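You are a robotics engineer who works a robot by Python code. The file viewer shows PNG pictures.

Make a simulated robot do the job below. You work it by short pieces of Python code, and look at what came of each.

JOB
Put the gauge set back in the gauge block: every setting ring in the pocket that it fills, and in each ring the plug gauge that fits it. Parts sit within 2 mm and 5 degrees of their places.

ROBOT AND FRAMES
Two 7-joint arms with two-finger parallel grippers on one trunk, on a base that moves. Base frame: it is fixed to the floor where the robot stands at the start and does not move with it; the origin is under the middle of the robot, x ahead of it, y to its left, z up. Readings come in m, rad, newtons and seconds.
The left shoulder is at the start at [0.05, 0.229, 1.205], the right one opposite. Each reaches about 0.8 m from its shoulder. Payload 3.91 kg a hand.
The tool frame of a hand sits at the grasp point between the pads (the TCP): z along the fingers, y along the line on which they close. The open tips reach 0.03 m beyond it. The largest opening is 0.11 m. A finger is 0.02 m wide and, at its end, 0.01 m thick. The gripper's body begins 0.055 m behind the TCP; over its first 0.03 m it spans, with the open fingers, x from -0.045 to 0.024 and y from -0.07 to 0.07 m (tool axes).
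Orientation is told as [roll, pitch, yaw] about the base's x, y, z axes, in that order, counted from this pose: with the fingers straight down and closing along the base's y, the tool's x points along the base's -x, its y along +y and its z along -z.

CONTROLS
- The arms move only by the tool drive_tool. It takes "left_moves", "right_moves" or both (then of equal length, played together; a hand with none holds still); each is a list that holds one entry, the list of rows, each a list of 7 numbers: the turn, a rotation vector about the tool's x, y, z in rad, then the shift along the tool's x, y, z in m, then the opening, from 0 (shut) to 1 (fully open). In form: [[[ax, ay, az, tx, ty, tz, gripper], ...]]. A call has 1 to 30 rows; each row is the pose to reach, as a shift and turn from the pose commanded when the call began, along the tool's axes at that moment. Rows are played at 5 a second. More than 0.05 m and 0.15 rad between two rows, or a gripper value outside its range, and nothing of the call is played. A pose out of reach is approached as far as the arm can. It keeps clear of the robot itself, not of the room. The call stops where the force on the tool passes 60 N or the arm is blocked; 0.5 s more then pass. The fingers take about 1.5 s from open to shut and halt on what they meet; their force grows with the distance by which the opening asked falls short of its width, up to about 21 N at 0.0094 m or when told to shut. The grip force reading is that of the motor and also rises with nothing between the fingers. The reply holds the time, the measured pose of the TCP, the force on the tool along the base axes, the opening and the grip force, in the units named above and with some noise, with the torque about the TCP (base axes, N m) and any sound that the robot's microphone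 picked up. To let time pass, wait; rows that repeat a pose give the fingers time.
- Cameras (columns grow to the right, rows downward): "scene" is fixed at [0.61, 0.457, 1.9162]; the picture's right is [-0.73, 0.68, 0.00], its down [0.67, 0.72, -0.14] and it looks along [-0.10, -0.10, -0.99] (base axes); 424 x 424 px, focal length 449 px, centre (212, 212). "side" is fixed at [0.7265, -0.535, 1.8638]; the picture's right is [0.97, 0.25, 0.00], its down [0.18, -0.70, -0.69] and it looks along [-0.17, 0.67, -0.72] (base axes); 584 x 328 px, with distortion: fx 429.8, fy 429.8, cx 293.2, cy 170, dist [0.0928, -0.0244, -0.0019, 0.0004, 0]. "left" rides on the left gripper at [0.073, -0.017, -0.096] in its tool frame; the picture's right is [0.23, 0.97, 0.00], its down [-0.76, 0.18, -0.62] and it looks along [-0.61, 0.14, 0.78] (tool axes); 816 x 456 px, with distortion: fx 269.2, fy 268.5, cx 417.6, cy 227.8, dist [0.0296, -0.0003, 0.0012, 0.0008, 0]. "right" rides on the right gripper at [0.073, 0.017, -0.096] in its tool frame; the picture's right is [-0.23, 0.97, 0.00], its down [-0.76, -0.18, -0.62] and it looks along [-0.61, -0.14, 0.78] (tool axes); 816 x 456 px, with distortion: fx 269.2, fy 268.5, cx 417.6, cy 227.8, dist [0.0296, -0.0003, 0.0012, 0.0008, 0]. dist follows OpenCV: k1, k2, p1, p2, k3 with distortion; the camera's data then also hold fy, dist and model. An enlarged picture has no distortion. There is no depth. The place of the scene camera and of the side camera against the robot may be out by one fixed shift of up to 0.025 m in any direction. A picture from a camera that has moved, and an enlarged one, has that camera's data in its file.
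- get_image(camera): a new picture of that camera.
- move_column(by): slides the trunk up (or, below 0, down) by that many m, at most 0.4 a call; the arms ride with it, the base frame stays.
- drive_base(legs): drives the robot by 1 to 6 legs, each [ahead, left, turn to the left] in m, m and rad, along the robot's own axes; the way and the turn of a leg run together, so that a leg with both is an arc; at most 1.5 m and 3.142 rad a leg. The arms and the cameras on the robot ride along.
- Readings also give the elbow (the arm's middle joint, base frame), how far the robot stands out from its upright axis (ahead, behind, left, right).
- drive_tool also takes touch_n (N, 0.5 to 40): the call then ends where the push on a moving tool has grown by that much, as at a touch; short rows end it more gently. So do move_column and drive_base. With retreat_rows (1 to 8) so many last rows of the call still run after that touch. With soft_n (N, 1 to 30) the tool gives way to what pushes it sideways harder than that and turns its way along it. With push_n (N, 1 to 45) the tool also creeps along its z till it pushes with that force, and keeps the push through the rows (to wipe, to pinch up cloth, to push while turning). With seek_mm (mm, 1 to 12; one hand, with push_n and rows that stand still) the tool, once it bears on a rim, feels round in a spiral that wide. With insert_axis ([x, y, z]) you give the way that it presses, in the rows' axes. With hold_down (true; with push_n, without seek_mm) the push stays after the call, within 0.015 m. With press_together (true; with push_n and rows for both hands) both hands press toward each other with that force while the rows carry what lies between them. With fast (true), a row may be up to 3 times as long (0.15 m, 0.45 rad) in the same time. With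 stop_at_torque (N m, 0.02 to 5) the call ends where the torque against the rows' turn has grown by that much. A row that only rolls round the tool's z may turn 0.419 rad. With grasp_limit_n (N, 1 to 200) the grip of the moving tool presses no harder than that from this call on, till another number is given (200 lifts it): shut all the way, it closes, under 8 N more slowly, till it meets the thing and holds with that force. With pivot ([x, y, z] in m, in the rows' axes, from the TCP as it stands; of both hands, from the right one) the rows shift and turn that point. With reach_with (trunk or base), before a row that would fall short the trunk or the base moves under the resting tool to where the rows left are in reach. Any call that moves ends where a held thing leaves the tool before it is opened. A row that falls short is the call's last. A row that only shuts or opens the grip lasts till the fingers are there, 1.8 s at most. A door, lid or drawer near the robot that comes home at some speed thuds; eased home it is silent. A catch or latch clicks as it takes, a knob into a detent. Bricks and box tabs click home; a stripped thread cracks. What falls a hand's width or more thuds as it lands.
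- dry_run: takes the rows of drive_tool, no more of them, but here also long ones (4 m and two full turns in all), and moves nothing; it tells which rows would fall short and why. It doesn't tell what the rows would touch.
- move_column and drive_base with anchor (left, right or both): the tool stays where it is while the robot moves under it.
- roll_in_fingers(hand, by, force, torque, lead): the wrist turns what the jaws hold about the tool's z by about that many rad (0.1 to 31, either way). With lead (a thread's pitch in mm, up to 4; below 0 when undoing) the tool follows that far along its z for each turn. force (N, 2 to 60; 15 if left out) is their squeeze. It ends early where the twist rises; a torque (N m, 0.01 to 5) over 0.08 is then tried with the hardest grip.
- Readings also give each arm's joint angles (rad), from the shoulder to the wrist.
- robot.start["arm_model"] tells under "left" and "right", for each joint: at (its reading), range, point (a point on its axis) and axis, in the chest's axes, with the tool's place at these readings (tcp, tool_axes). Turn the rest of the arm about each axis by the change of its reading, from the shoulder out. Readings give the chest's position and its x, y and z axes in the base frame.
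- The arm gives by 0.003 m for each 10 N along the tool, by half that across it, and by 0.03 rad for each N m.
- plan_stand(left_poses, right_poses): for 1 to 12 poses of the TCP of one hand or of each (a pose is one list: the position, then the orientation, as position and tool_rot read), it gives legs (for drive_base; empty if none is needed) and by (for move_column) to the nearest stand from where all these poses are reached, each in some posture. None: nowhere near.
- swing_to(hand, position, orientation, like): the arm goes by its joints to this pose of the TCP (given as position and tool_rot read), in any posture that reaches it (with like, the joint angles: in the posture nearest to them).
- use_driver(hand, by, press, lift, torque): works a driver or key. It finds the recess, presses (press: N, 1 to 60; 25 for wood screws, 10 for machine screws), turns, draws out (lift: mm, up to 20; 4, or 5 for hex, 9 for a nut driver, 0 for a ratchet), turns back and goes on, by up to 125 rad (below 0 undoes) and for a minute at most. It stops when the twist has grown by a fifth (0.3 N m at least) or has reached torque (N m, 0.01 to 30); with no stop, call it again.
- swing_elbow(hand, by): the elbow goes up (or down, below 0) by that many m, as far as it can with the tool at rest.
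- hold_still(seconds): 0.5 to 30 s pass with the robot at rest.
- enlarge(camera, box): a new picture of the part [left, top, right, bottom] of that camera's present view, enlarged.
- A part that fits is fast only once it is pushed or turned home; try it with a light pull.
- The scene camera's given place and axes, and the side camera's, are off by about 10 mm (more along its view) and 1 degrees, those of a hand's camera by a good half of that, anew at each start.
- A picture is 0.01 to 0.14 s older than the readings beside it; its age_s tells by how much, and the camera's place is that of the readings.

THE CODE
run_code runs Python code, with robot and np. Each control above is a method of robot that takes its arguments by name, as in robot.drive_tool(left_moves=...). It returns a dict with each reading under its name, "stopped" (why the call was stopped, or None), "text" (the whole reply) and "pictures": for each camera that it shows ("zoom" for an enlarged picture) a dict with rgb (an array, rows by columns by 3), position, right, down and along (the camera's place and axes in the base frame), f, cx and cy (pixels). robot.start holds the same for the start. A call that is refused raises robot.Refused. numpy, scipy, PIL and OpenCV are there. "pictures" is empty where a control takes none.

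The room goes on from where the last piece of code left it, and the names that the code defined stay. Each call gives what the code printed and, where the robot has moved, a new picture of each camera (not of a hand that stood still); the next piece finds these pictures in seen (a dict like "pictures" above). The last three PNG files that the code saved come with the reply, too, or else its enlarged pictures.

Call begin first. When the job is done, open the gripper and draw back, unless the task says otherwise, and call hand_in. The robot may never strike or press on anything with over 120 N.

Request:
begin()

```text
The code runs in /workdir/runs/start0.
time: 0.0
left_position: [0.3157, 0.388, 1.2058]
left_tool_rot: [0.0, -0.001, 0.001]
left_contact_force: [0.3, 0.3, 0.1]
left_moment: [0.02, 0.0, 0.01]
left_width: 0.11
left_finger_force: 0.1
left_joint angles: [0.204, 2.068, 0.138, 2.002, 2.166, -1.667, 0.443]
left_elbow: [0.0393, 0.5, 1.3578]
right_position: [0.3512, 0.0401, 1.191]
right_tool_rot: [0.001, 0.0, -0.001]
right_contact_force: [-0.3, 0.8, -0.2]
right_moment: [0.01, 0.02, -0.01]
right_width: 0.1101
right_finger_force: 0.0
right_joint angles: [1.81, 0.11, -1.251, 1.665, -1.29, 1.881, -1.503]
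right_elbow: [0.3492, -0.2421, 1.2818]
trunk travel left (down, up): [-0.425, 0.078]
robot x, y, heading: [-0.0022, -0.0019, -0.008]
stands out: [0.413, 0.295, 0.573, 0.3]
chest position: [-0.0008, 0.0005, 1.2046]
chest axes: [[1.0, 0.0, 0.0], [0.0, 1.0, 0.0], [0.0, 0.0, 1.0]]
at 0 s; pictures: scene, right, left, side
```

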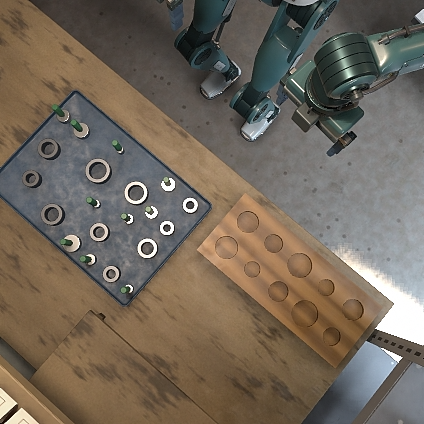

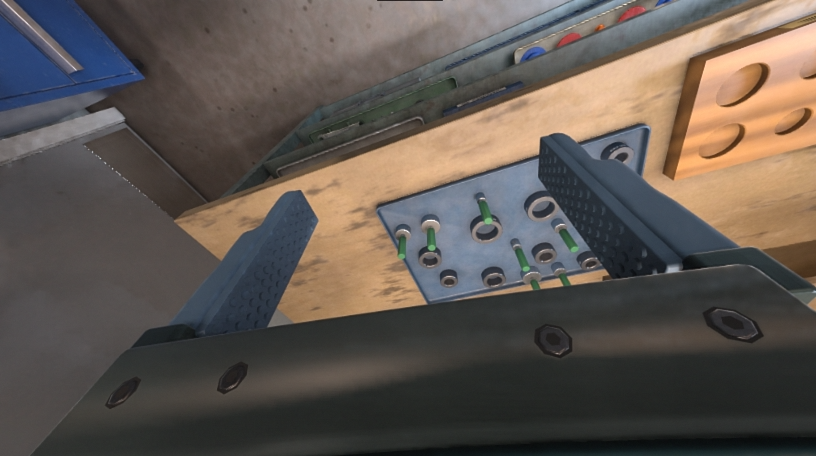

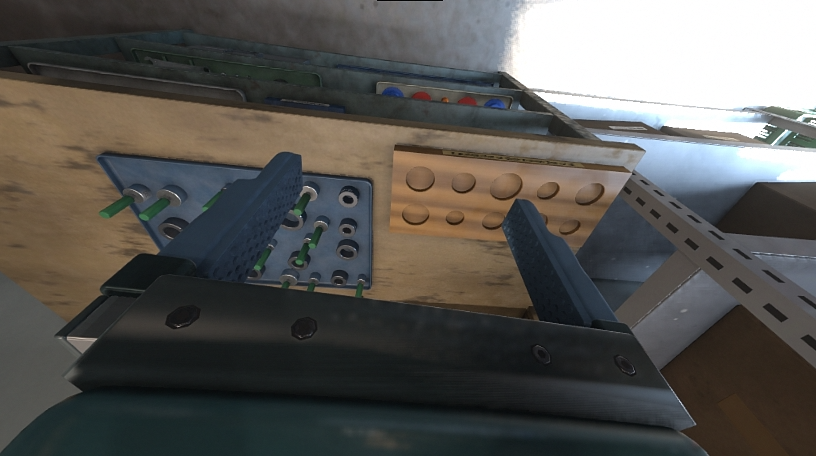

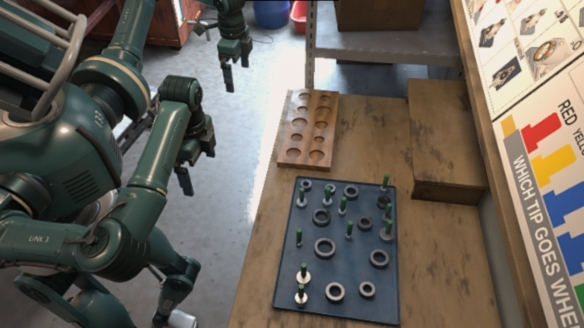

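```python
import cv2, json
from PIL import Image
print(robot.start.keys())
for k,v in robot.start['pictures'].items():
    print(k,{a:b for a,b in v.items() if a!='rgb'})
print(robot.start['arm_model'])
r=robot.enlarge(camera='scene',box=[0,85,220,305]); Image.fromarray(r['pictures']['zoom']['rgb']).save('a.png'); print({a:b for a,b in r['pictures']['zoom'].items() if a!='rgb'}, r['pictures']['zoom']['rgb'].shape)
r=robot.enlarge(camera='scene',box=[190,180,395,385]); Image.fromarray(r['pictures']['zoom']['rgb']).save('b.png')
r=robot.enlarge(camera='side',box=[260,160,420,328]); Image.fromarray(r['pictures']['zoom']['rgb']).save('c.png')
```

```text
dict_keys(['stopped', 'text', 'time', 'left_position', 'left_tool_rot', 'left_contact_force', 'left_moment', 'left_width', 'left_finger_force', 'left_joint angles', 'left_elbow', 'right_position', 'right_tool_rot', 'right_contact_force', 'right_moment', 'right_width', 'right_finger_force', 'right_joint angles', 'right_elbow', 'trunk travel left (down, up)', 'robot x, y, heading', 'stands out', 'chest position', 'chest axes', 'pictures', 'arm_model'])
scene {'position': array([0.61  , 0.457 , 1.9162]), 'right': array([-0.7314,  0.6819,  0.    ]), 'down': array([ 0.6749,  0.7238, -0.1435]), 'along': array([-0.0979, -0.105 , -0.9896]), 'f': 449.0, 'cx': 212.0, 'cy': 212.0, 'age_s': 0.043}
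right {'position': array([0.2774, 0.0576, 1.2877]), 'right': array([ 2.265e-01,  9.740e-01, -4.000e-04]), 'down': array([ 0.7611, -0.1768,  0.6241]), 'along': array([ 0.6077, -0.1416, -0.7814]), 'f': 269.2, 'cx': 417.6, 'cy': 227.8, 'fy': 268.5, 'dist': array([ 0.0296, -0.0003,  0.0012,  0.0008,  0.    ]), 'model': 'radial', 'age_s': 0.023}
left {'position': array([0.2418, 0.3697, 1.3015]), 'right': array([-2.284e-01,  9.735e-01,  6.000e-04]), 'down': array([0.7619, 0.1784, 0.6226]), 'along': array([ 0.6061,  0.1427, -0.7825]), 'f': 269.2, 'cx': 417.6, 'cy': 227.8, 'fy': 268.5, 'dist': array([ 0.0296, -0.0003,  0.0012,  0.0008,  0.    ]), 'model': 'radial', 'age_s': 0.041}
side {'position': array([ 0.7265, -0.535 ,  1.8638]), 'right': array([0.9678, 0.2517, 0.    ]), 'down': array([ 0.1817, -0.6987, -0.6919]), 'along': array([-0.1741,  0.6697, -0.722 ]), 'f': 429.8, 'cx': 293.2, 'cy': 170.0, 'fy': 429.8, 'dist': array([ 0.0928, -0.0244, -0.0019,  0.0004,  0.    ]), 'model': 'radial', 'age_s': 0.028}
{'left': {'at': [0.20455, 2.06856, 0.13771, 2.00119, 2.16595, -1.66609, 0.44244], 'range': [[-1.15192, 2.96706], [-0.40143, 2.56563], [-2.56563, 2.56563], [0.03491, 2.51327], [-2.86234, 2.86234], [-2.00713, 2.00713], [-3.00197, 3.00197]], 'point': [[0.05, 0.1646, 0.0], [0.05, 0.229, 0.0], [0.041, 0.3107, 0.0435], [0.0388, 0.5001, 0.1513], [0.1313, 0.4746, 0.1716], [0.3148, 0.3876, 0.191], [0.3148, 0.3876, 0.136]], 'axis': [[0.0, -1.0, 0.0], [0.9791, 0.0, 0.2032], [0.097, -0.8786, -0.4675], [0.3113, 0.473, -0.8243], [-0.8996, 0.4262, -0.0952], [-0.4281, -0.9037, 0.0], [0.0, -0.0001, 1.0]], 'slides': [False, False, False, False, False, False, False], 'tcp': [0.3148, 0.3877, 0.001], 'tool_axes': [[-1.0, -0.0001, 0.0], [-0.0001, 1.0, 0.0001], [0.0, 0.0001, -1.0]]}, 'right': {'at':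 [1.80921, 0.10943, -1.25105, 1.66435, -1.28927, 1.88234, -1.5036], 'range': [[-1.15192, 2.96706], [-0.40143, 2.56563], [-2.56563, 2.56563], [0.03491, 2.51327], [-2.86234, 2.86234], [-2.00713, 2.00713], [-3.00197, 3.00197]], 'point': [[0.05, -0.1646, 0.0], [0.05, -0.229, 0.0], [0.1398, -0.2391, 0.0218], [0.35, -0.244, 0.0794], [0.3631, -0.1532, 0.1141], [0.3501, 0.0405, 0.1766], [0.3501, 0.0405, 0.1216]], 'axis': [[0.0, -1.0, 0.0], [0.2362, 0.0, -0.9717], [0.9659, -0.1091, 0.2348], [-0.2575, -0.3124, 0.9144], [-0.0639, 0.9497, 0.3065], [-0.9977, -0.0671, -0.0001], [0.0001, 0.0, -1.0]], 'slides': [False, False, False, False, False, False, False], 'tcp': [0.3501, 0.0406, -0.0134], 'tool_axes': [[-1.0, 0.0001, -0.0001], [0.0001, 1.0, 0.0], [0.0001, 0.0, -1.0]]}}
{'position': array([0.61  , 0.457 , 1.9162]), 'right': array([-0.7314,  0.6819,  0.    ]), 'down': array([ 0.6749,  0.7238, -0.1435]), 'along': array([-0.0979, -0.105 , -0.9896]), 'f': 865.3, 'cx': 408.6, 'cy': 244.8, 'age_s': 0.043} (424, 424, 3)
at 0 s; pictures: a.png, b.png, c.png
```

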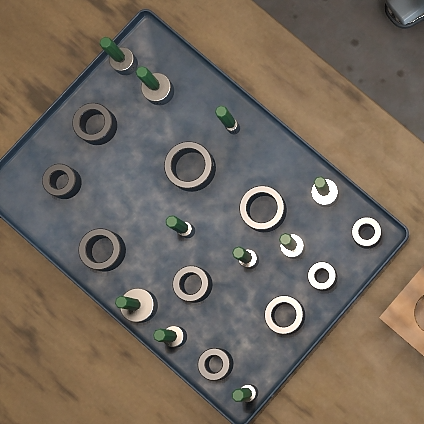

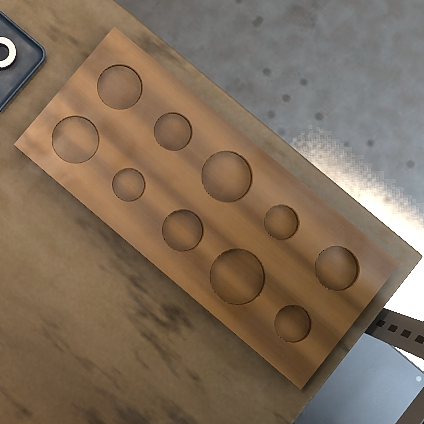

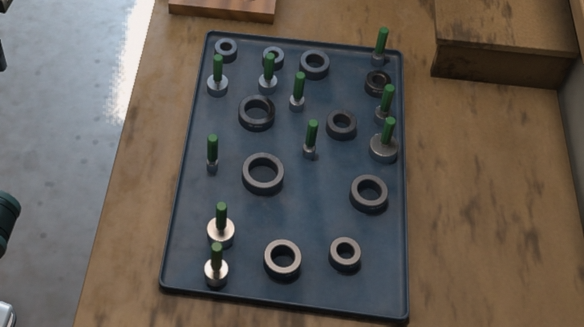

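```python
from scipy.spatial.transform import Rotation as Rot
np.set_printoptions(precision=4,suppress=True,linewidth=160)
def camR(p): return np.array([p['right'],p['down'],p['along']]).T  # cam->base
def Kof(p): return np.array([[p['f'],0,p['cx']],[0,p.get('fy',p['f']),p['cy']],[0,0,1.]])
def ray(p,uv):
    uv=np.array(uv,float).reshape(-1,1,2)
    d=p.get('dist',None)
    n=cv2.undistortPoints(uv,Kof(p),np.array(d) if d is not None else None).reshape(-1,2)
    v=np.c_[n,np.ones(len(n))]@camR(p).T
    return v/np.linalg.norm(v,axis=1,keepdims=True)
def onz(p,uv,z):
    v=ray(p,uv); o=np.array(p['position'])
    return o+v*((z-o[2])/v[:,2])[:,None]
def proj(p,X):
    X=np.array(X,float).reshape(-1,3)
    c=(X-np.array(p['position']))@np.linalg.inv(camR(p)).T
    d=p.get('dist',None)
    uv,_=cv2.projectPoints(c.reshape(-1,1,3),np.zeros(3),np.zeros(3),Kof(p),np.array(d) if d is not None else None)
    return uv.reshape(-1,2)
def tri(obs):
    A=np.zeros((3,3));b=np.zeros(3)
    for p,uv in obs:
        v=ray(p,uv)[0];M=np.eye(3)-np.outer(v,v);A+=M;b+=M@np.array(p['position'])
    X=np.linalg.solve(A,b)
    return X,[np.round(proj(p,X)[0]-np.array(uv),1) for p,uv in obs]
P0=robot.start['pictures']
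# pocket nearest (scene 247,222)
print(tri([(P0['scene'],(247.5,222)),(P0['side'],(293,153)),(P0['left'],(420,179)),(P0['right'],(742,85))]))
print(tri([(P0['scene'],(226.5,247.5)),(P0['side'],(316,155)),(P0['left'],(415,214)),(P0['right'],(722,140))]))
print(tri([(P0['scene'],(190.5,205.5)),(P0['side'],(305,184)),(P0['left'],(348,197)),(P0['right'],(620,154))]))
print(tri([(P0['scene'],(98,170.5)),(P0['side'],(324,247)),(P0['right'],(486,230))]))
r=robot.enlarge(camera='left',box=[380,120,650,270]); Image.fromarray(r['pictures']['zoom']['rgb']).save('a.png')
r=robot.enlarge(camera='right',box=[370,150,650,310]); Image.fromarray(r['pictures']['zoom']['rgb']).save('b.png')
r=robot.enlarge(camera='side',box=[260,80,400,180]); Image.fromarray(r['pictures']['zoom']['rgb']).save('c.png')
```

```text
(array([0.4604, 0.4292, 0.8955]), [array([4. , 1.1]), array([-4.4,  0.9]), array([2.1, 4.5]), array([-13.8,  12. ])])
(array([0.5353, 0.439 , 0.8938]), [array([4.1, 1.1]), array([-4.2,  1.3]), array([2.7, 4.3]), array([-12.1,   9. ])])
(array([0.5292, 0.3124, 0.8881]), [array([4.5, 1.5]), array([-4.5,  1.5]), array([2.6, 4.1]), array([-7.5,  8.6])])
(array([0.6357, 0.1062, 0.8897]), [array([3.7, 3.4]), array([-3.2,  1.6]), array([-1.9,  5.9])])
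at 0 s; pictures: a.png, b.png, c.png
```

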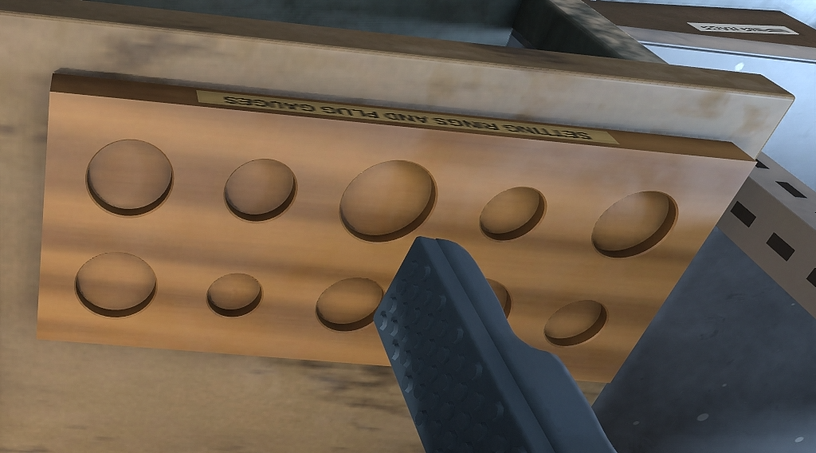

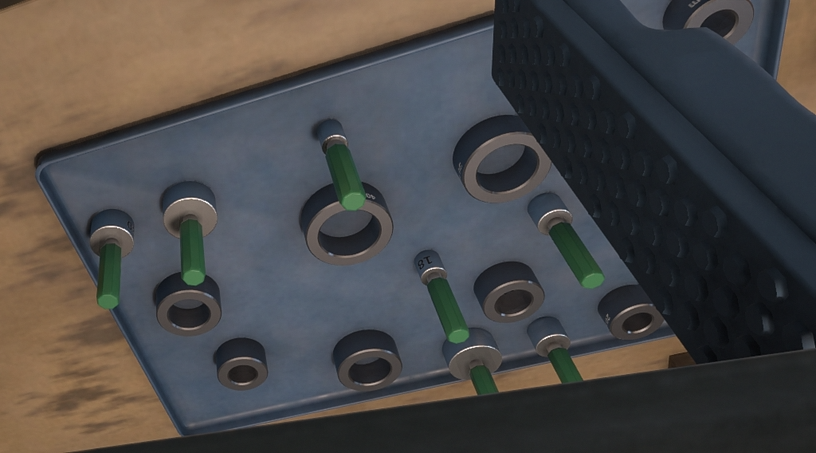

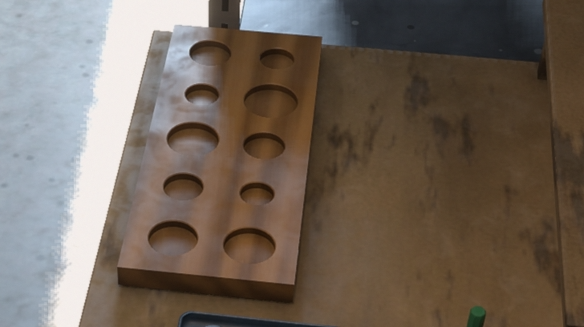

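```python
import time
def mosaic(cam,x0,y0,x1,y1,step=70):
    T=[]
    for x in range(x0,x1,step):
        for y in range(y0,y1,step):
            T.append(robot.enlarge(camera=cam,box=[x,y,x+step,y+step])['pictures']['zoom'])
    return T
Tt=mosaic('scene',0,90,210,300)
Tb=mosaic('scene',190,180,400,390)
print([ (t['f'],t['cx'],t['cy']) for t in Tt[:3]])
def stitch(T,n=3):
    cols=[np.vstack([T[i*n+j]['rgb'] for j in range(n)]) for i in range(len(T)//n)]
    p=dict(T[0]); p['rgb']=np.hstack(cols); return p
Mt=stitch(Tt); Mb=stitch(Tb)
Image.fromarray(Mt['rgb']).save('a.png');Image.fromarray(Mb['rgb']).save('b.png')
```

```text
[(2719.6, 1284.1, 739.0), (2719.6, 1284.1, 315.0), (2719.6, 1284.1, -109.0)]
at 0 s; pictures: a.png, b.png
```

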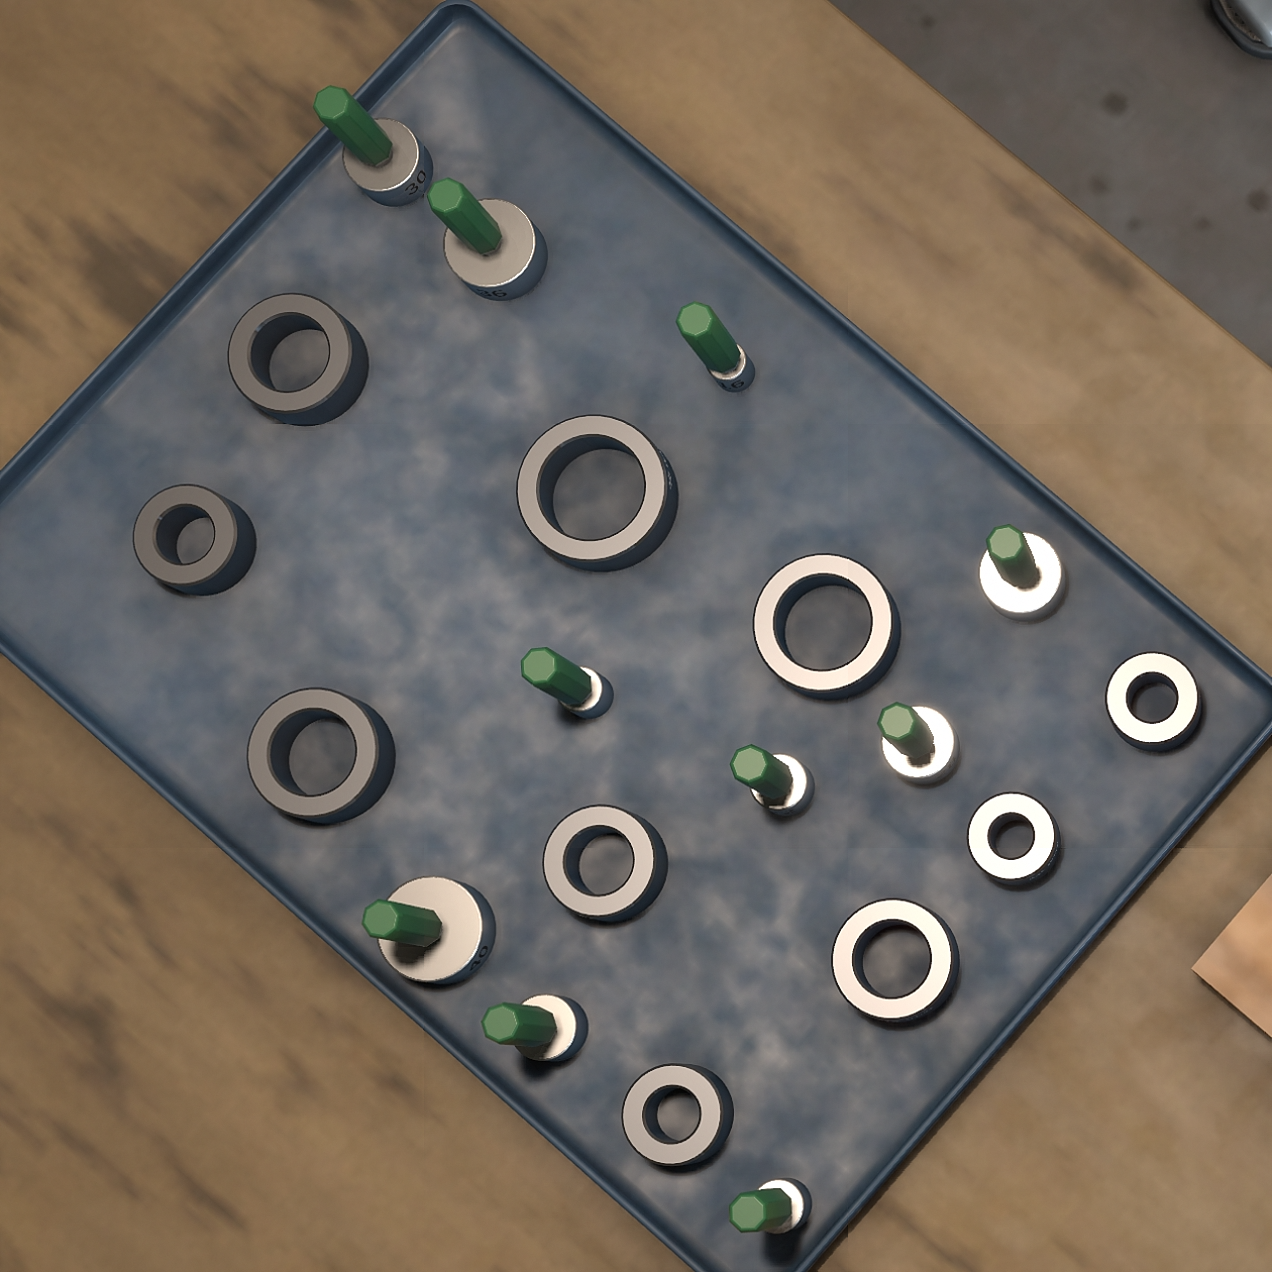

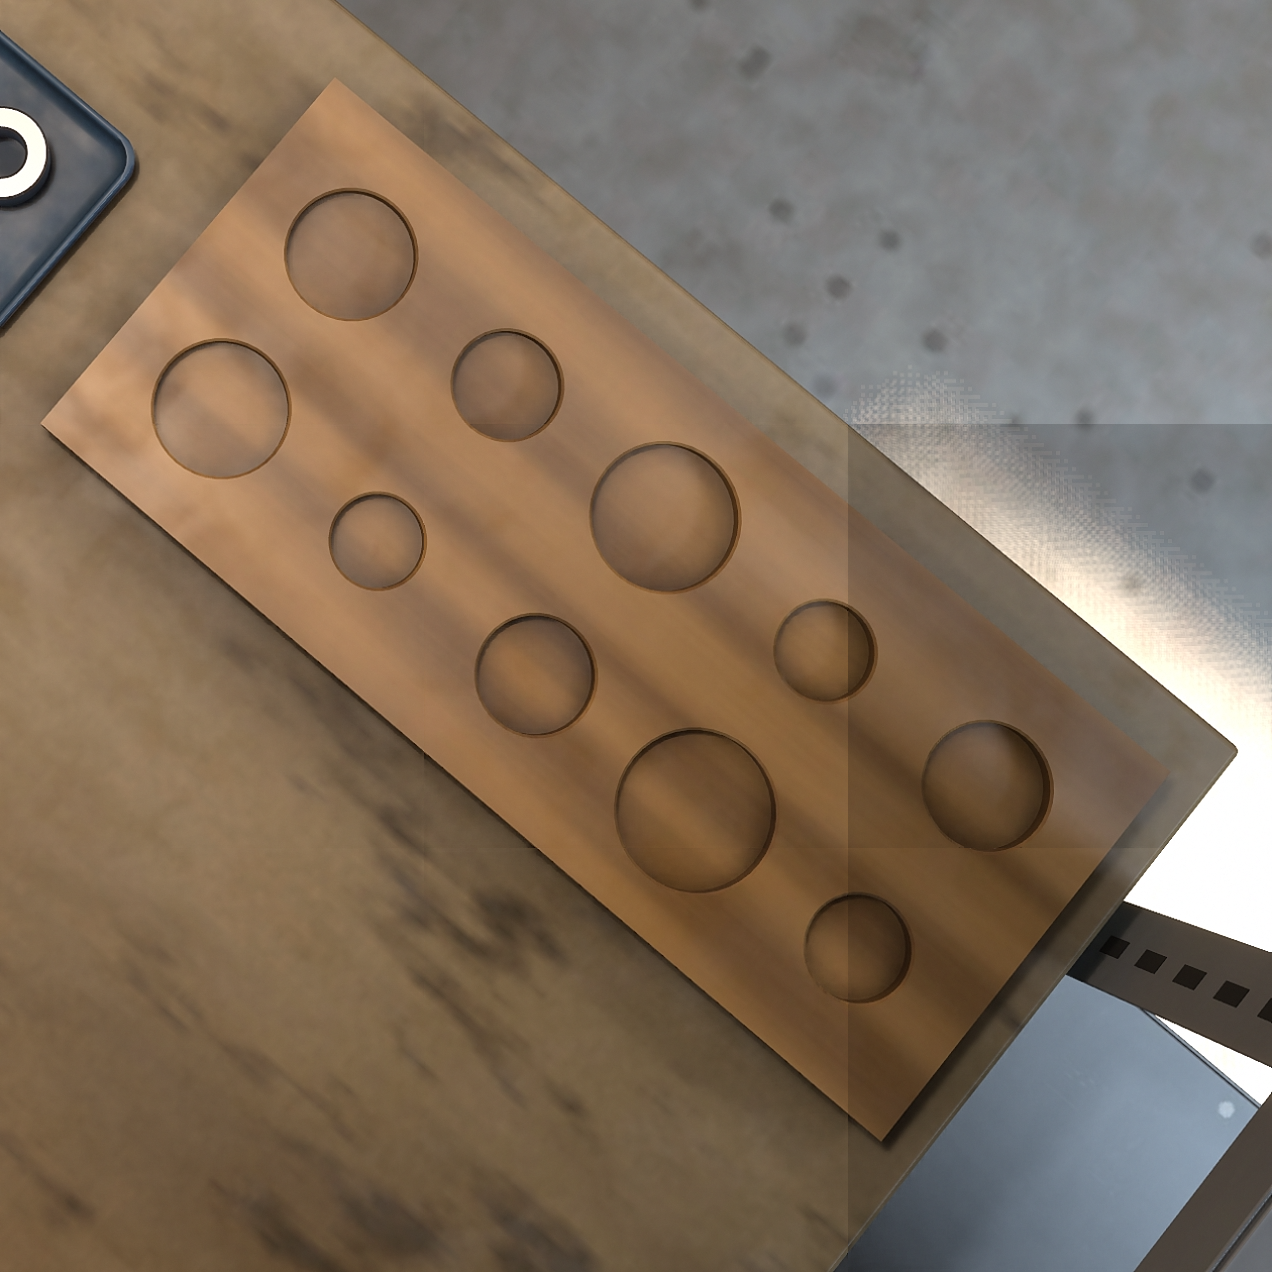

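```python
from scipy.ndimage import map_coordinates, gaussian_filter
from scipy.optimize import least_squares
def fitcircle(p,c,z,r0,search=0.002,n=120,sign=0,iters=3,angs=None,sig=0.8,draw=None):
    img=gaussian_filter(p['rgb'].astype(float),(sig,sig,0))
    c=np.array(c[:2],float); r=r0
    th=np.linspace(0,2*np.pi,n,endpoint=False) if angs is None else angs
    for it in range(iters):
        s=search if it==0 else max(search/2**it,0.0005)
        rr=np.linspace(r-s,r+s,81)
        X=np.stack([c[0]+np.outer(np.cos(th),rr),c[1]+np.outer(np.sin(th),rr),np.full((len(th),len(rr)),z)],-1)
        uv=proj(p,X.reshape(-1,3))
        v=np.stack([map_coordinates(img[...,k],[uv[:,1]-0.5,uv[:,0]-0.5],order=1,mode='nearest') for k in range(3)],-1).reshape(len(th),len(rr),3)
        g=np.gradient(v,axis=1)
        g=np.linalg.norm(g,axis=2) if sign==0 else sign*g.sum(2)
        k=g.argmax(1); w=g.max(1)
        pts=X[np.arange(len(th)),k,:2]
        f=least_squares(lambda q:(np.hypot(*(pts-q[:2]).T)-q[2]),[c[0],c[1],r],loss='cauchy',f_scale=0.00015)
        c=f.x[:2]; r=f.x[2]
    res=f.fun
    return c,r,np.mean(np.abs(res)<0.0003)
def drawc(im,p,c,z,r,col=(255,0,0)):
    th=np.linspace(0,2*np.pi,60)
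    uv=proj(p,np.c_[c[0]+r*np.cos(th),c[1]+r*np.sin(th),np.full(60,z)])
    for u in uv:
        if abs(u[0])<1e4 and abs(u[1])<1e4: cv2.circle(im,(int(round(u[0]-.5)),int(round(u[1]-.5))),1,col,-1)
ringpx=[(290,352,61,40),(186,535,52,29),(591,487,74,53),(824,622,70,49),(1152,697,46,25),(1011,836,44,23),(892,960,60,38),(598,860,55,34),(672,1114,50,28),(314,752,65,43)]
zt=0.89
im=Mt['rgb'].copy()
R0=[]
for u,v,ro,ri in ringpx:
    c=onz(Mt,(u,v),zt)[0]; s=np.linalg.norm(onz(Mt,(u+10,v),zt)[0]-c)/10
    co,rro,q=fitcircle(Mt,c,zt,ro*s,0.0012,sign=-1); ci,rri,q2=fitcircle(Mt,c,zt,ri*s,0.0012,sign=1)
    drawc(im,Mt,co,zt,rro);drawc(im,Mt,ci,zt,rri)
    print('ring',co,ci,round(rro*2000,1),round(rri*2000,1),q,q2); R0.append((co,rro,rri))
plugpx=[(381,155,37),(490,243,45),(727,360,19),(1021,572,41),(916,742,37),(778,782,28),(581,688,22),(429,929,52),(545,1027,32),(778,1204,25)]
G0=[]
for u,v,ro in plugpx:
    c=onz(Mt,(u,v),zt)[0]; s=np.linalg.norm(onz(Mt,(u+10,v),zt)[0]-c)/10
    co,rro,q=fitcircle(Mt,c,zt,ro*s,0.0012,sign=-1)
    drawc(im,Mt,co,zt,rro)
    print('plug',co,round(rro*2000,1),q); G0.append((co,rro))
Image.fromarray(im).save('a.png')
pockpx=[(351,254,67),(507,385,57),(665,517,76),(825,650,52),(987,785,66),(221,408,70),(378,541,49),(536,675,62),(696,810,82),(858,947,55)]
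im=Mb['rgb'].copy();K0=[]
for u,v,ro in pockpx:
    c=onz(Mb,(u,v),zt)[0]; s=np.linalg.norm(onz(Mb,(u+10,v),zt)[0]-c)/10
    co,rro,q=fitcircle(Mb,c,zt,ro*s,0.0006,sign=1)
    drawc(im,Mb,co,zt,rro)
    print('pocket',co,round(rro*2000,1),q); K0.append((co,rro))
Image.fromarray(im).save('b.png')
```

```text
ring [ 0.6882 -0.0273] [ 0.6882 -0.0274] 46.5 32.5 0.9916666666666667 1.0
ring [0.7644 0.0007] [0.7639 0.0014] 38.3 23.1 0.9916666666666667 0.7166666666666667
ring [0.6374 0.0936] [0.6374 0.0936] 56.6 42.5 0.9916666666666667 1.0
ring [0.607  0.1943] [0.607  0.1943] 52.5 38.4 0.975 0.9833333333333333
ring [0.5345 0.3021] [0.5345 0.302 ] 34.3 20.2 1.0 0.9916666666666667
ring [0.6095 0.3048] [0.6096 0.3048] 32.3 18.1 0.9916666666666667 0.9916666666666667
ring [0.6737 0.3086] [0.6737 0.3086] 44.3 30.2 1.0 1.0
ring [0.7302 0.2051] [0.7302 0.2052] 41.3 27.3 1.0 1.0
ring [0.7726 0.2957] [0.7726 0.2958] 36.2 22.2 1.0 0.9833333333333333
ring [0.7829 0.0993] [0.7829 0.0992] 48.3 34.4 0.9583333333333334 0.9833333333333333
plug [ 0.6099 -0.0639] 29.4 0.8333333333333334
plug [ 0.6021 -0.0074] 35.4 0.875
plug [0.5659 0.0916] 14.8 0.7
plug [0.5385 0.2316] 31.3 0.8416666666666667
plug [0.6113 0.2538] 27.2 0.8916666666666667
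plug [0.6603 0.229 ] 21.0 0.7833333333333333
plug [0.6923 0.1504] 16.9 0.75
plug [0.7936 0.1812] 39.1 0.8333333333333334
plug [0.7866 0.2385] 24.5 0.7666666666666667
plug [0.7663 0.3481] 19.6 0.85
pocket [0.4637 0.4216] 51.1 0.9916666666666667
pocket [0.4549 0.4978] 43.1 0.975
pocket [0.4461 0.5738] 57.0 0.9416666666666667
pocket [0.4369 0.6496] 38.2 0.6083333333333333
pocket [0.4286 0.7248] 47.6 0.75
pocket [0.54   0.4306] 53.1 1.0
pocket [0.5311 0.5066] 37.0 0.975
pocket [0.5223 0.5826] 45.9 0.975
pocket [0.5138 0.6578] 59.5 0.8
pocket [0.5048 0.7338] 39.0 0.7916666666666666
at 0 s; pictures: a.png, b.png
```

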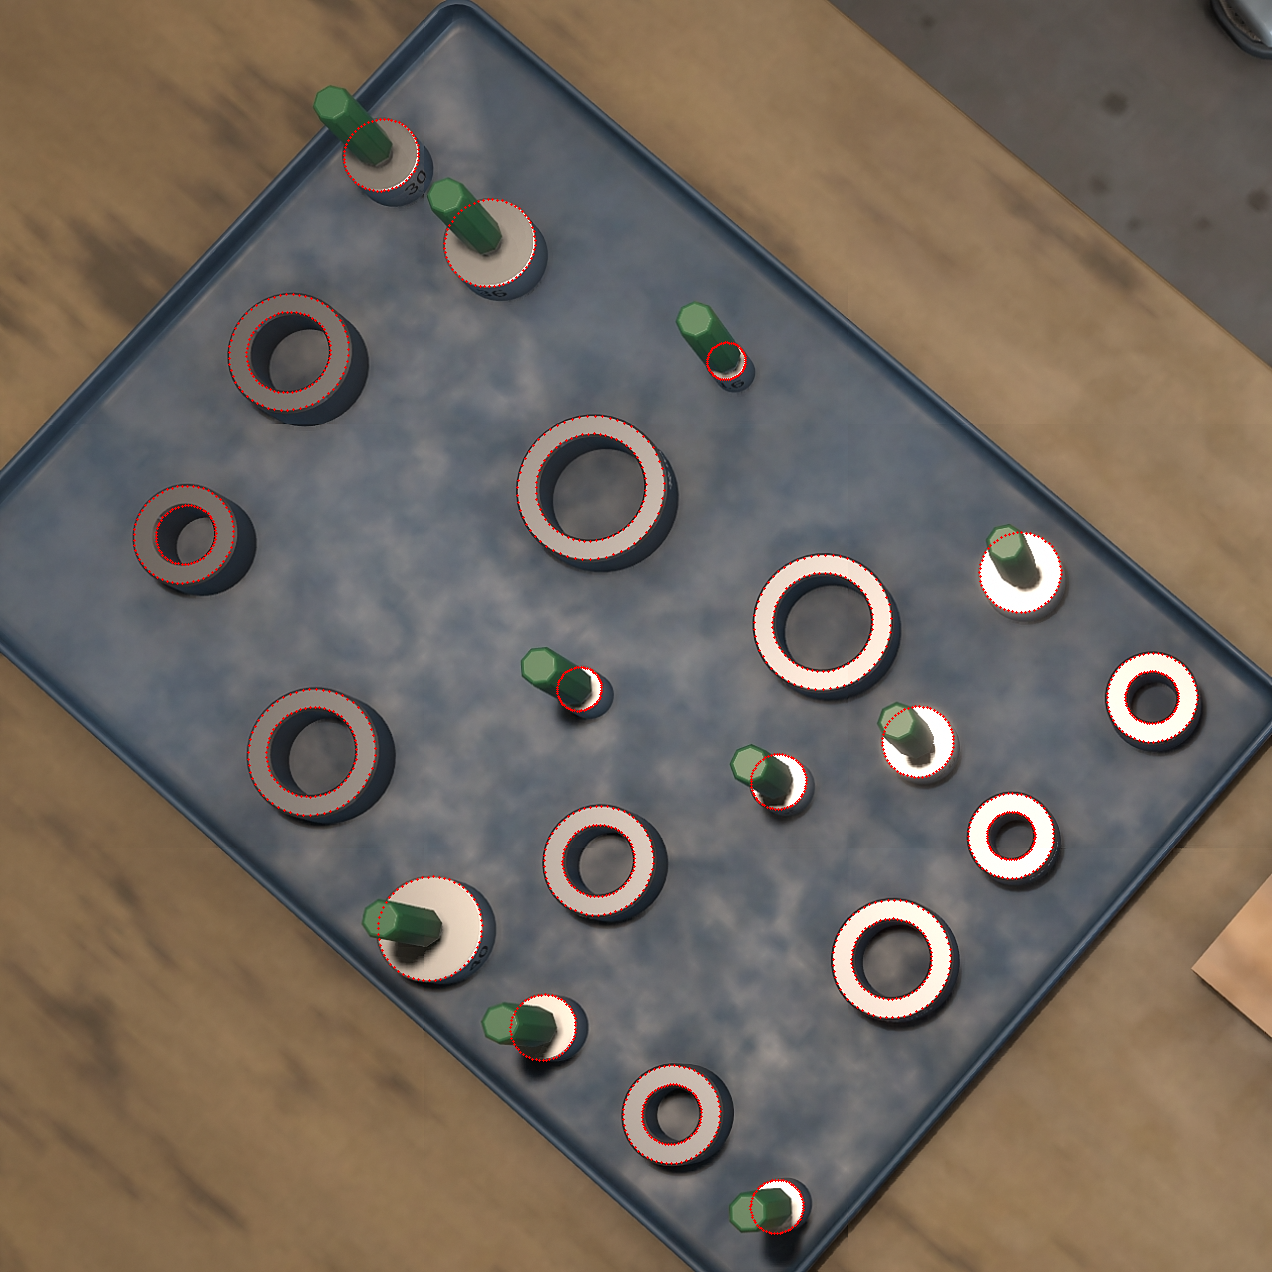

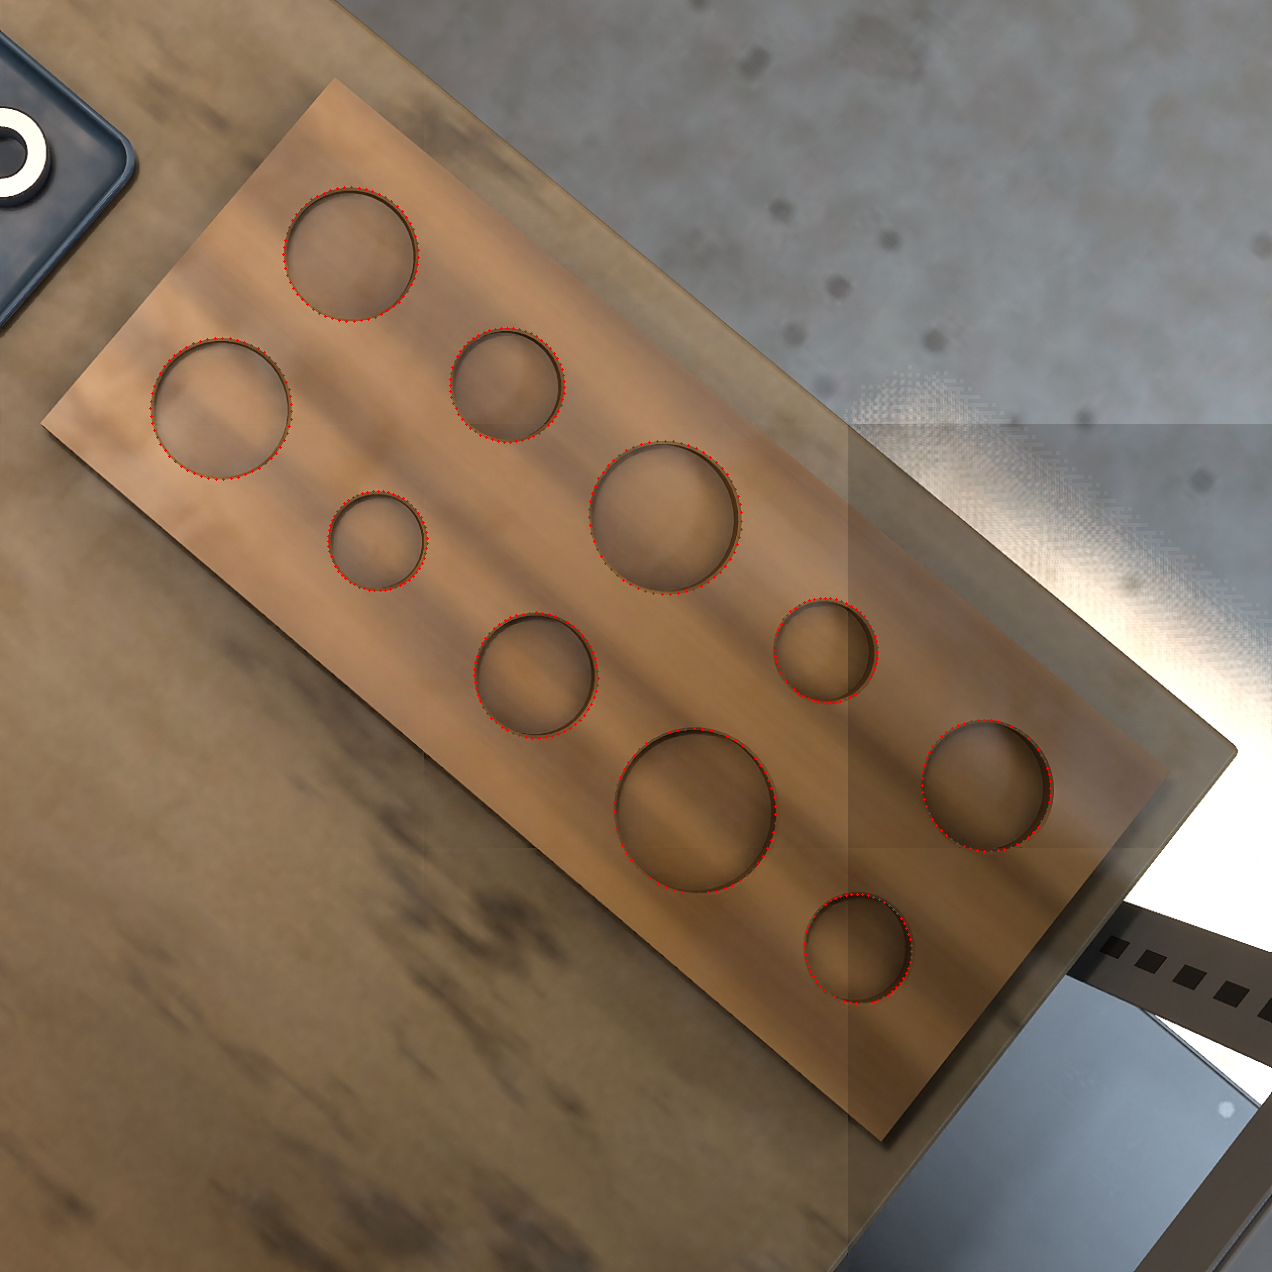

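```python
print(onz(Mt,[(832,0),(1272,365)],0.87), onz(Mb,[(335,0),(1237,750),(835,1270)],0.87))
print('tray',onz(Mt,[(457,0),(1272,700),(0,500),(0,655),(800,1272)],0.875))
print('block',onz(Mb,[(335,78),(41,424),(885,1142),(1168,772)],0.89))
r=robot.enlarge(camera='scene',box=[150,0,330,180]); z=r['pictures']['zoom']; Image.fromarray(z['rgb']).save('a.png')
print('feet',onz(P0['scene'],[(205,99),(246,141)],0.02))
poses=[[x,y,0.92,0,0,0] for x,y in [(0.79,0.18),(0.78,0.1),(0.764,0),(0.61,-0.064),(0.77,0.35),(0.43,0.725),(0.505,0.734),(0.46,0.42),(0.535,0.3)]]
print(robot.plan_stand(left_poses=poses)['text'])
r=robot.enlarge(camera='right',box=[200,0,816,260]); z=r['pictures']['zoom']; Image.fromarray(z['rgb']).save('b.png')
r=robot.enlarge(camera='side',box=[0,0,300,328]); z=r['pictures']['zoom']; Image.fromarray(z['rgb']).save('c.png')
```

```text
[[0.4342 0.0002 0.87  ]
 [0.4078 0.2331 0.87  ]] [[0.3961 0.3438 0.87  ]
 [0.3464 0.7853 0.87  ]
 [0.5905 0.8143 0.87  ]]
tray [[ 0.5455 -0.1006  0.875 ]
 [ 0.5     0.3322  0.875 ]
 [ 0.8105 -0.0658  0.875 ]
 [ 0.8495 -0.0179  0.875 ]
 [ 0.7784  0.3705  0.875 ]]
block [[0.4213 0.3681 0.89  ]
 [0.5937 0.3885 0.89  ]
 [0.5461 0.7885 0.89  ]
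 [0.3759 0.7672 0.89  ]]
feet [[ 0.1002 -0.1352  0.02  ]
 [ 0.1001  0.1279  0.02  ]]
legs: [[0.075, 0.15, 0.0], [0.0, 0.0, -1.047]]
by: -0.1
at 0 s; pictures: scene, side, a.png, b.png, c.png
```

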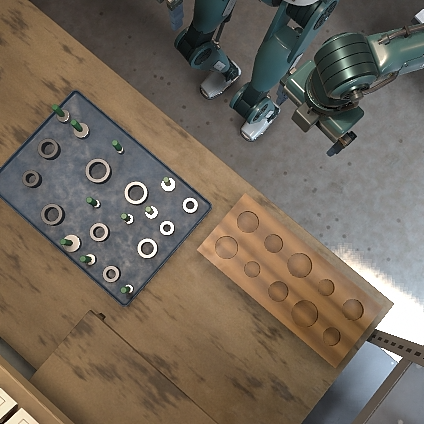

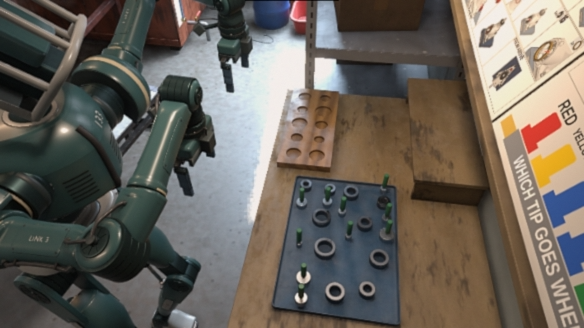

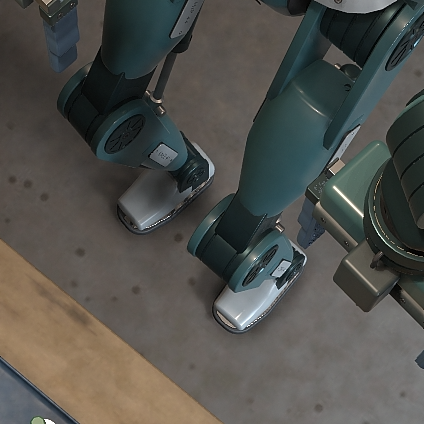

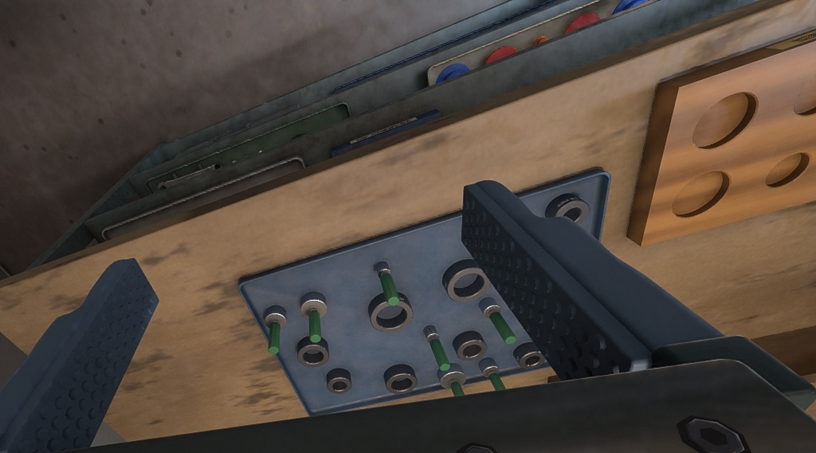

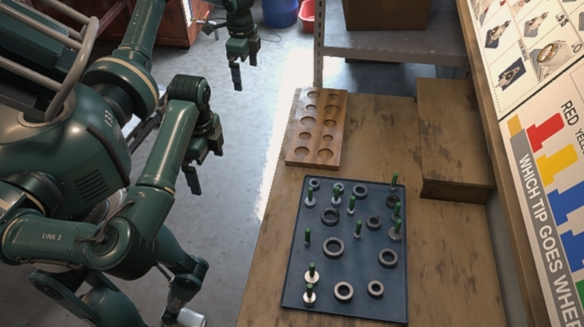

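```python
AM=robot.start['arm_model']
def fk(q,hand='left',allp=False):
    m=AM[hand]; R=np.eye(3); t=np.zeros(3); pts=[];axs=[]
    for i in range(7):
        a=np.array(m['axis'][i]);a=a/np.linalg.norm(a);p=np.array(m['point'][i])
        pts.append(R@p+t);axs.append(R@a)
        Ri=Rot.from_rotvec(a*(q[i]-m['at'][i])).as_matrix()
        t=t+R@(p-Ri@p); R=R@Ri
    P=R@np.array(m['tcp'])+t; Rt=R@np.array(m['tool_axes']).T
    return (P,Rt,np.array(pts),np.array(axs)) if allp else (P,Rt)
RD=np.diag([-1.,1,-1])
def Rof(rpy): return Rot.from_euler('xyz',rpy).as_matrix()@RD
def rpyof(R): return Rot.from_matrix(R@RD.T).as_euler('xyz')
def ik(P,R,q0,hand='left',n=60):
    rg=np.array(AM[hand]['range']); q=np.array(q0,float); mid=rg.mean(1); hw=(rg[:,1]-rg[:,0])/2
    for it in range(n):
        p,r,pts,axs=fk(q,hand,True)
        e=np.r_[P-p,0.3*Rot.from_matrix(R@r.T).as_rotvec()]
        J=np.vstack([np.cross(axs,p-pts).T,0.3*axs.T])
        Jp=J.T@np.linalg.inv(J@J.T+1e-4*np.eye(6))
        u=(q-mid)/hw; g=-0.3*u**5*(it<n-10)
        dq=Jp@e+(np.eye(7)-Jp@J)@g
        dq*=min(1,0.4/np.abs(dq).max())
        q=np.clip(q+dq,rg[:,0],rg[:,1])
    return q,np.linalg.norm(e),np.minimum(q-rg[:,0],rg[:,1]-q)
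tg=[(0.79,0.18),(0.78,0.1),(0.764,0),(0.61,-0.064),(0.77,0.35),(0.43,0.725),(0.505,0.734),(0.46,0.42),(0.535,0.3)]
q0=robot.start['left_joint angles']
for bx,by,h,zc in [(0.075,0.15,-1.047,1.15),(0.08,0.15,-0.8,1.2),(0.1,0.1,-0.5,1.2),(0.13,0.0,0,1.2)]:
    print('stand',bx,by,h,zc)
    Rb=Rot.from_euler('z',h).as_matrix()
    for x,y in tg:
        P=Rb.T@(np.array([x-bx,y-by,0.92-zc]))
        q,e,mg=ik(P,Rb.T@Rof([0,0,0]),q0)
        print('  ',x,y,round(e,4),q.round(2),mg.min().round(2),fk(q,'left',True)[2][3].round(2))
```

```text
stand 0.075 0.15 -1.047 1.15
   0.79 0.18 0.0 [ 0.42  1.69 -0.68  1.38  1.73 -1.33  0.78] 0.67 [0.05 0.54 0.03]
   0.78 0.1 0.0 [ 0.78  1.43 -0.79  1.37  1.48 -1.55  0.94] 0.46 [ 0.1   0.53 -0.03]
   0.764 0 0.0 [-0.97  2.13  0.41  1.26  2.11 -1.12  0.98] 0.18 [0.2  0.49 0.08]
   0.61 -0.064 0.0 [-0.89  2.25  0.47  1.74  1.94 -1.01  1.55] 0.26 [0.22 0.47 0.11]
   0.77 0.35 0.0 [ 1.04  2.   -1.48  1.41  1.86 -1.22  0.42] 0.57 [-0.04  0.52  0.06]
   0.43 0.725 0.057 [ 1.02  2.57 -2.45  1.24  2.67 -0.91 -1.04] 0.0 [-0.17  0.41  0.12]
   0.505 0.734 0.0562 [ 1.32  2.57 -2.05  1.02  2.1  -1.21 -0.75] 0.0 [-0.19  0.41  0.05]
   0.46 0.42 0.0574 [ 0.4   2.57 -2.    2.4   2.33 -0.26 -0.13] 0.0 [-0.05  0.41  0.23]
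   0.535 0.3 0.0 [ 0.85  2.49 -1.56  2.42  1.64 -0.86  0.96] 0.08 [-0.12  0.43  0.16]
stand 0.08 0.15 -0.8 1.2
   0.79 0.18 0.0 [-1.11  2.16  0.4   1.19  2.18 -1.    0.68] 0.04 [0.22 0.48 0.06]
   0.78 0.1 0.0306 [-1.15  2.36  0.44  1.13  2.29 -0.99  0.76] 0.0 [0.26 0.44 0.08]
   0.764 0 0.0974 [-1.15  2.57  0.49  0.97  2.41 -1.02  0.84] 0.0 [0.3  0.39 0.09]
   0.61 -0.064 0.052 [-1.15  2.57  0.69  1.47  2.03 -0.94  1.46] 0.0 [0.3  0.39 0.09]
   0.77 0.35 0.0 [ 0.44  1.59 -0.76  1.33  1.67 -1.26  0.53] 0.74 [ 0.07  0.54 -0.  ]
   0.43 0.725 0.0047 [ 1.17  2.57 -2.13  1.44  2.12 -0.9  -0.63] 0.0 [-0.19  0.41  0.09]
   0.505 0.734 0.0 [ 1.46  2.47 -1.95  1.23  1.82 -1.18 -0.5 ] 0.1 [-0.18  0.44  0.02]
   0.46 0.42 0.0 [ 0.27  2.37 -1.59  2.43  1.33 -0.27  1.04] 0.08 [-0.01  0.46  0.2 ]
   0.535 0.3 0.0 [ 0.54  2.02 -1.2   2.35  1.43 -0.88  1.27] 0.16 [-0.    0.52  0.1 ]
stand 0.1 0.1 -0.5 1.2
   0.79 0.18 0.0749 [-1.15  2.54  0.47  1.04  2.37 -1.    0.54] 0.0 [0.29 0.4  0.09]
   0.78 0.1 0.1178 [-1.15  2.57  0.59  1.01  2.32 -1.03  0.69] 0.0 [0.3  0.39 0.09]
   0.764 0 0.2034 [-1.15  2.57  0.74  0.96  2.25 -1.07  0.86] 0.0 [0.3  0.39 0.1 ]
   0.61 -0.064 0.1706 [-1.15  2.57  0.9   1.46  1.93 -1.01  1.45] 0.0 [0.3  0.38 0.1 ]
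   0.77 0.35 0.0 [-1.11  2.14  0.39  1.18  2.18 -1.    0.35] 0.04 [0.21 0.49 0.06]
   0.43 0.725 0.0 [ 1.34  2.32 -1.9   1.41  1.83 -1.11 -0.49] 0.25 [-0.14  0.47  0.04]
   0.505 0.734 0.0 [ 1.43  2.1  -1.88  1.18  1.81 -1.2  -0.48] 0.46 [-0.09  0.51  0.01]
   0.46 0.42 0.0 [ 0.6   2.16 -1.4   2.37  1.44 -0.75  0.81] 0.14 [-0.04  0.5   0.13]
   0.535 0.3 0.0 [ 0.18  1.72 -0.61  2.26  1.4  -1.15  1.17] 0.25 [0.06 0.54 0.04]
stand 0.13 0.0 0 1.2
   0.79 0.18 0.2773 [-1.15  2.57  0.8   0.89  2.24 -1.1   0.41] 0.0 [0.3  0.39 0.1 ]
   0.78 0.1 0.3069 [-1.15  2.57  0.88  0.98  2.15 -1.08  0.61] 0.0 [0.3  0.38 0.1 ]
   0.764 0 0.3663 [-1.15  2.57  0.97  1.09  2.05 -1.07  0.86] 0.0 [0.3  0.38 0.1 ]
   0.61 -0.064 0.3088 [-1.15  2.57  1.07  1.58  1.8  -1.04  1.39] 0.0 [0.3  0.38 0.1 ]
   0.77 0.35 0.1966 [-1.15  2.57  0.6   0.73  2.43 -1.13  0.02] 0.0 [0.3  0.39 0.09]
   0.43 0.725 0.0 [ 0.61  1.53 -0.9   0.93  1.72 -1.31 -0.63] 0.7 [ 0.08  0.54 -0.02]
   0.505 0.734 0.0 [ 1.06  1.12 -0.76  0.36  1.17 -1.49 -0.83] 0.33 [ 0.19  0.5  -0.06]
   0.46 0.42 0.0 [ 0.19  1.58 -0.51  2.05  1.43 -1.28  0.5 ] 0.46 [ 0.07  0.54 -0.  ]
   0.535 0.3 0.0 [-0.97  2.31  0.45  1.96  1.76 -0.84  0.83] 0.18 [0.24 0.45 0.11]
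at 0 s; pictures: none, as the robot has not moved
```

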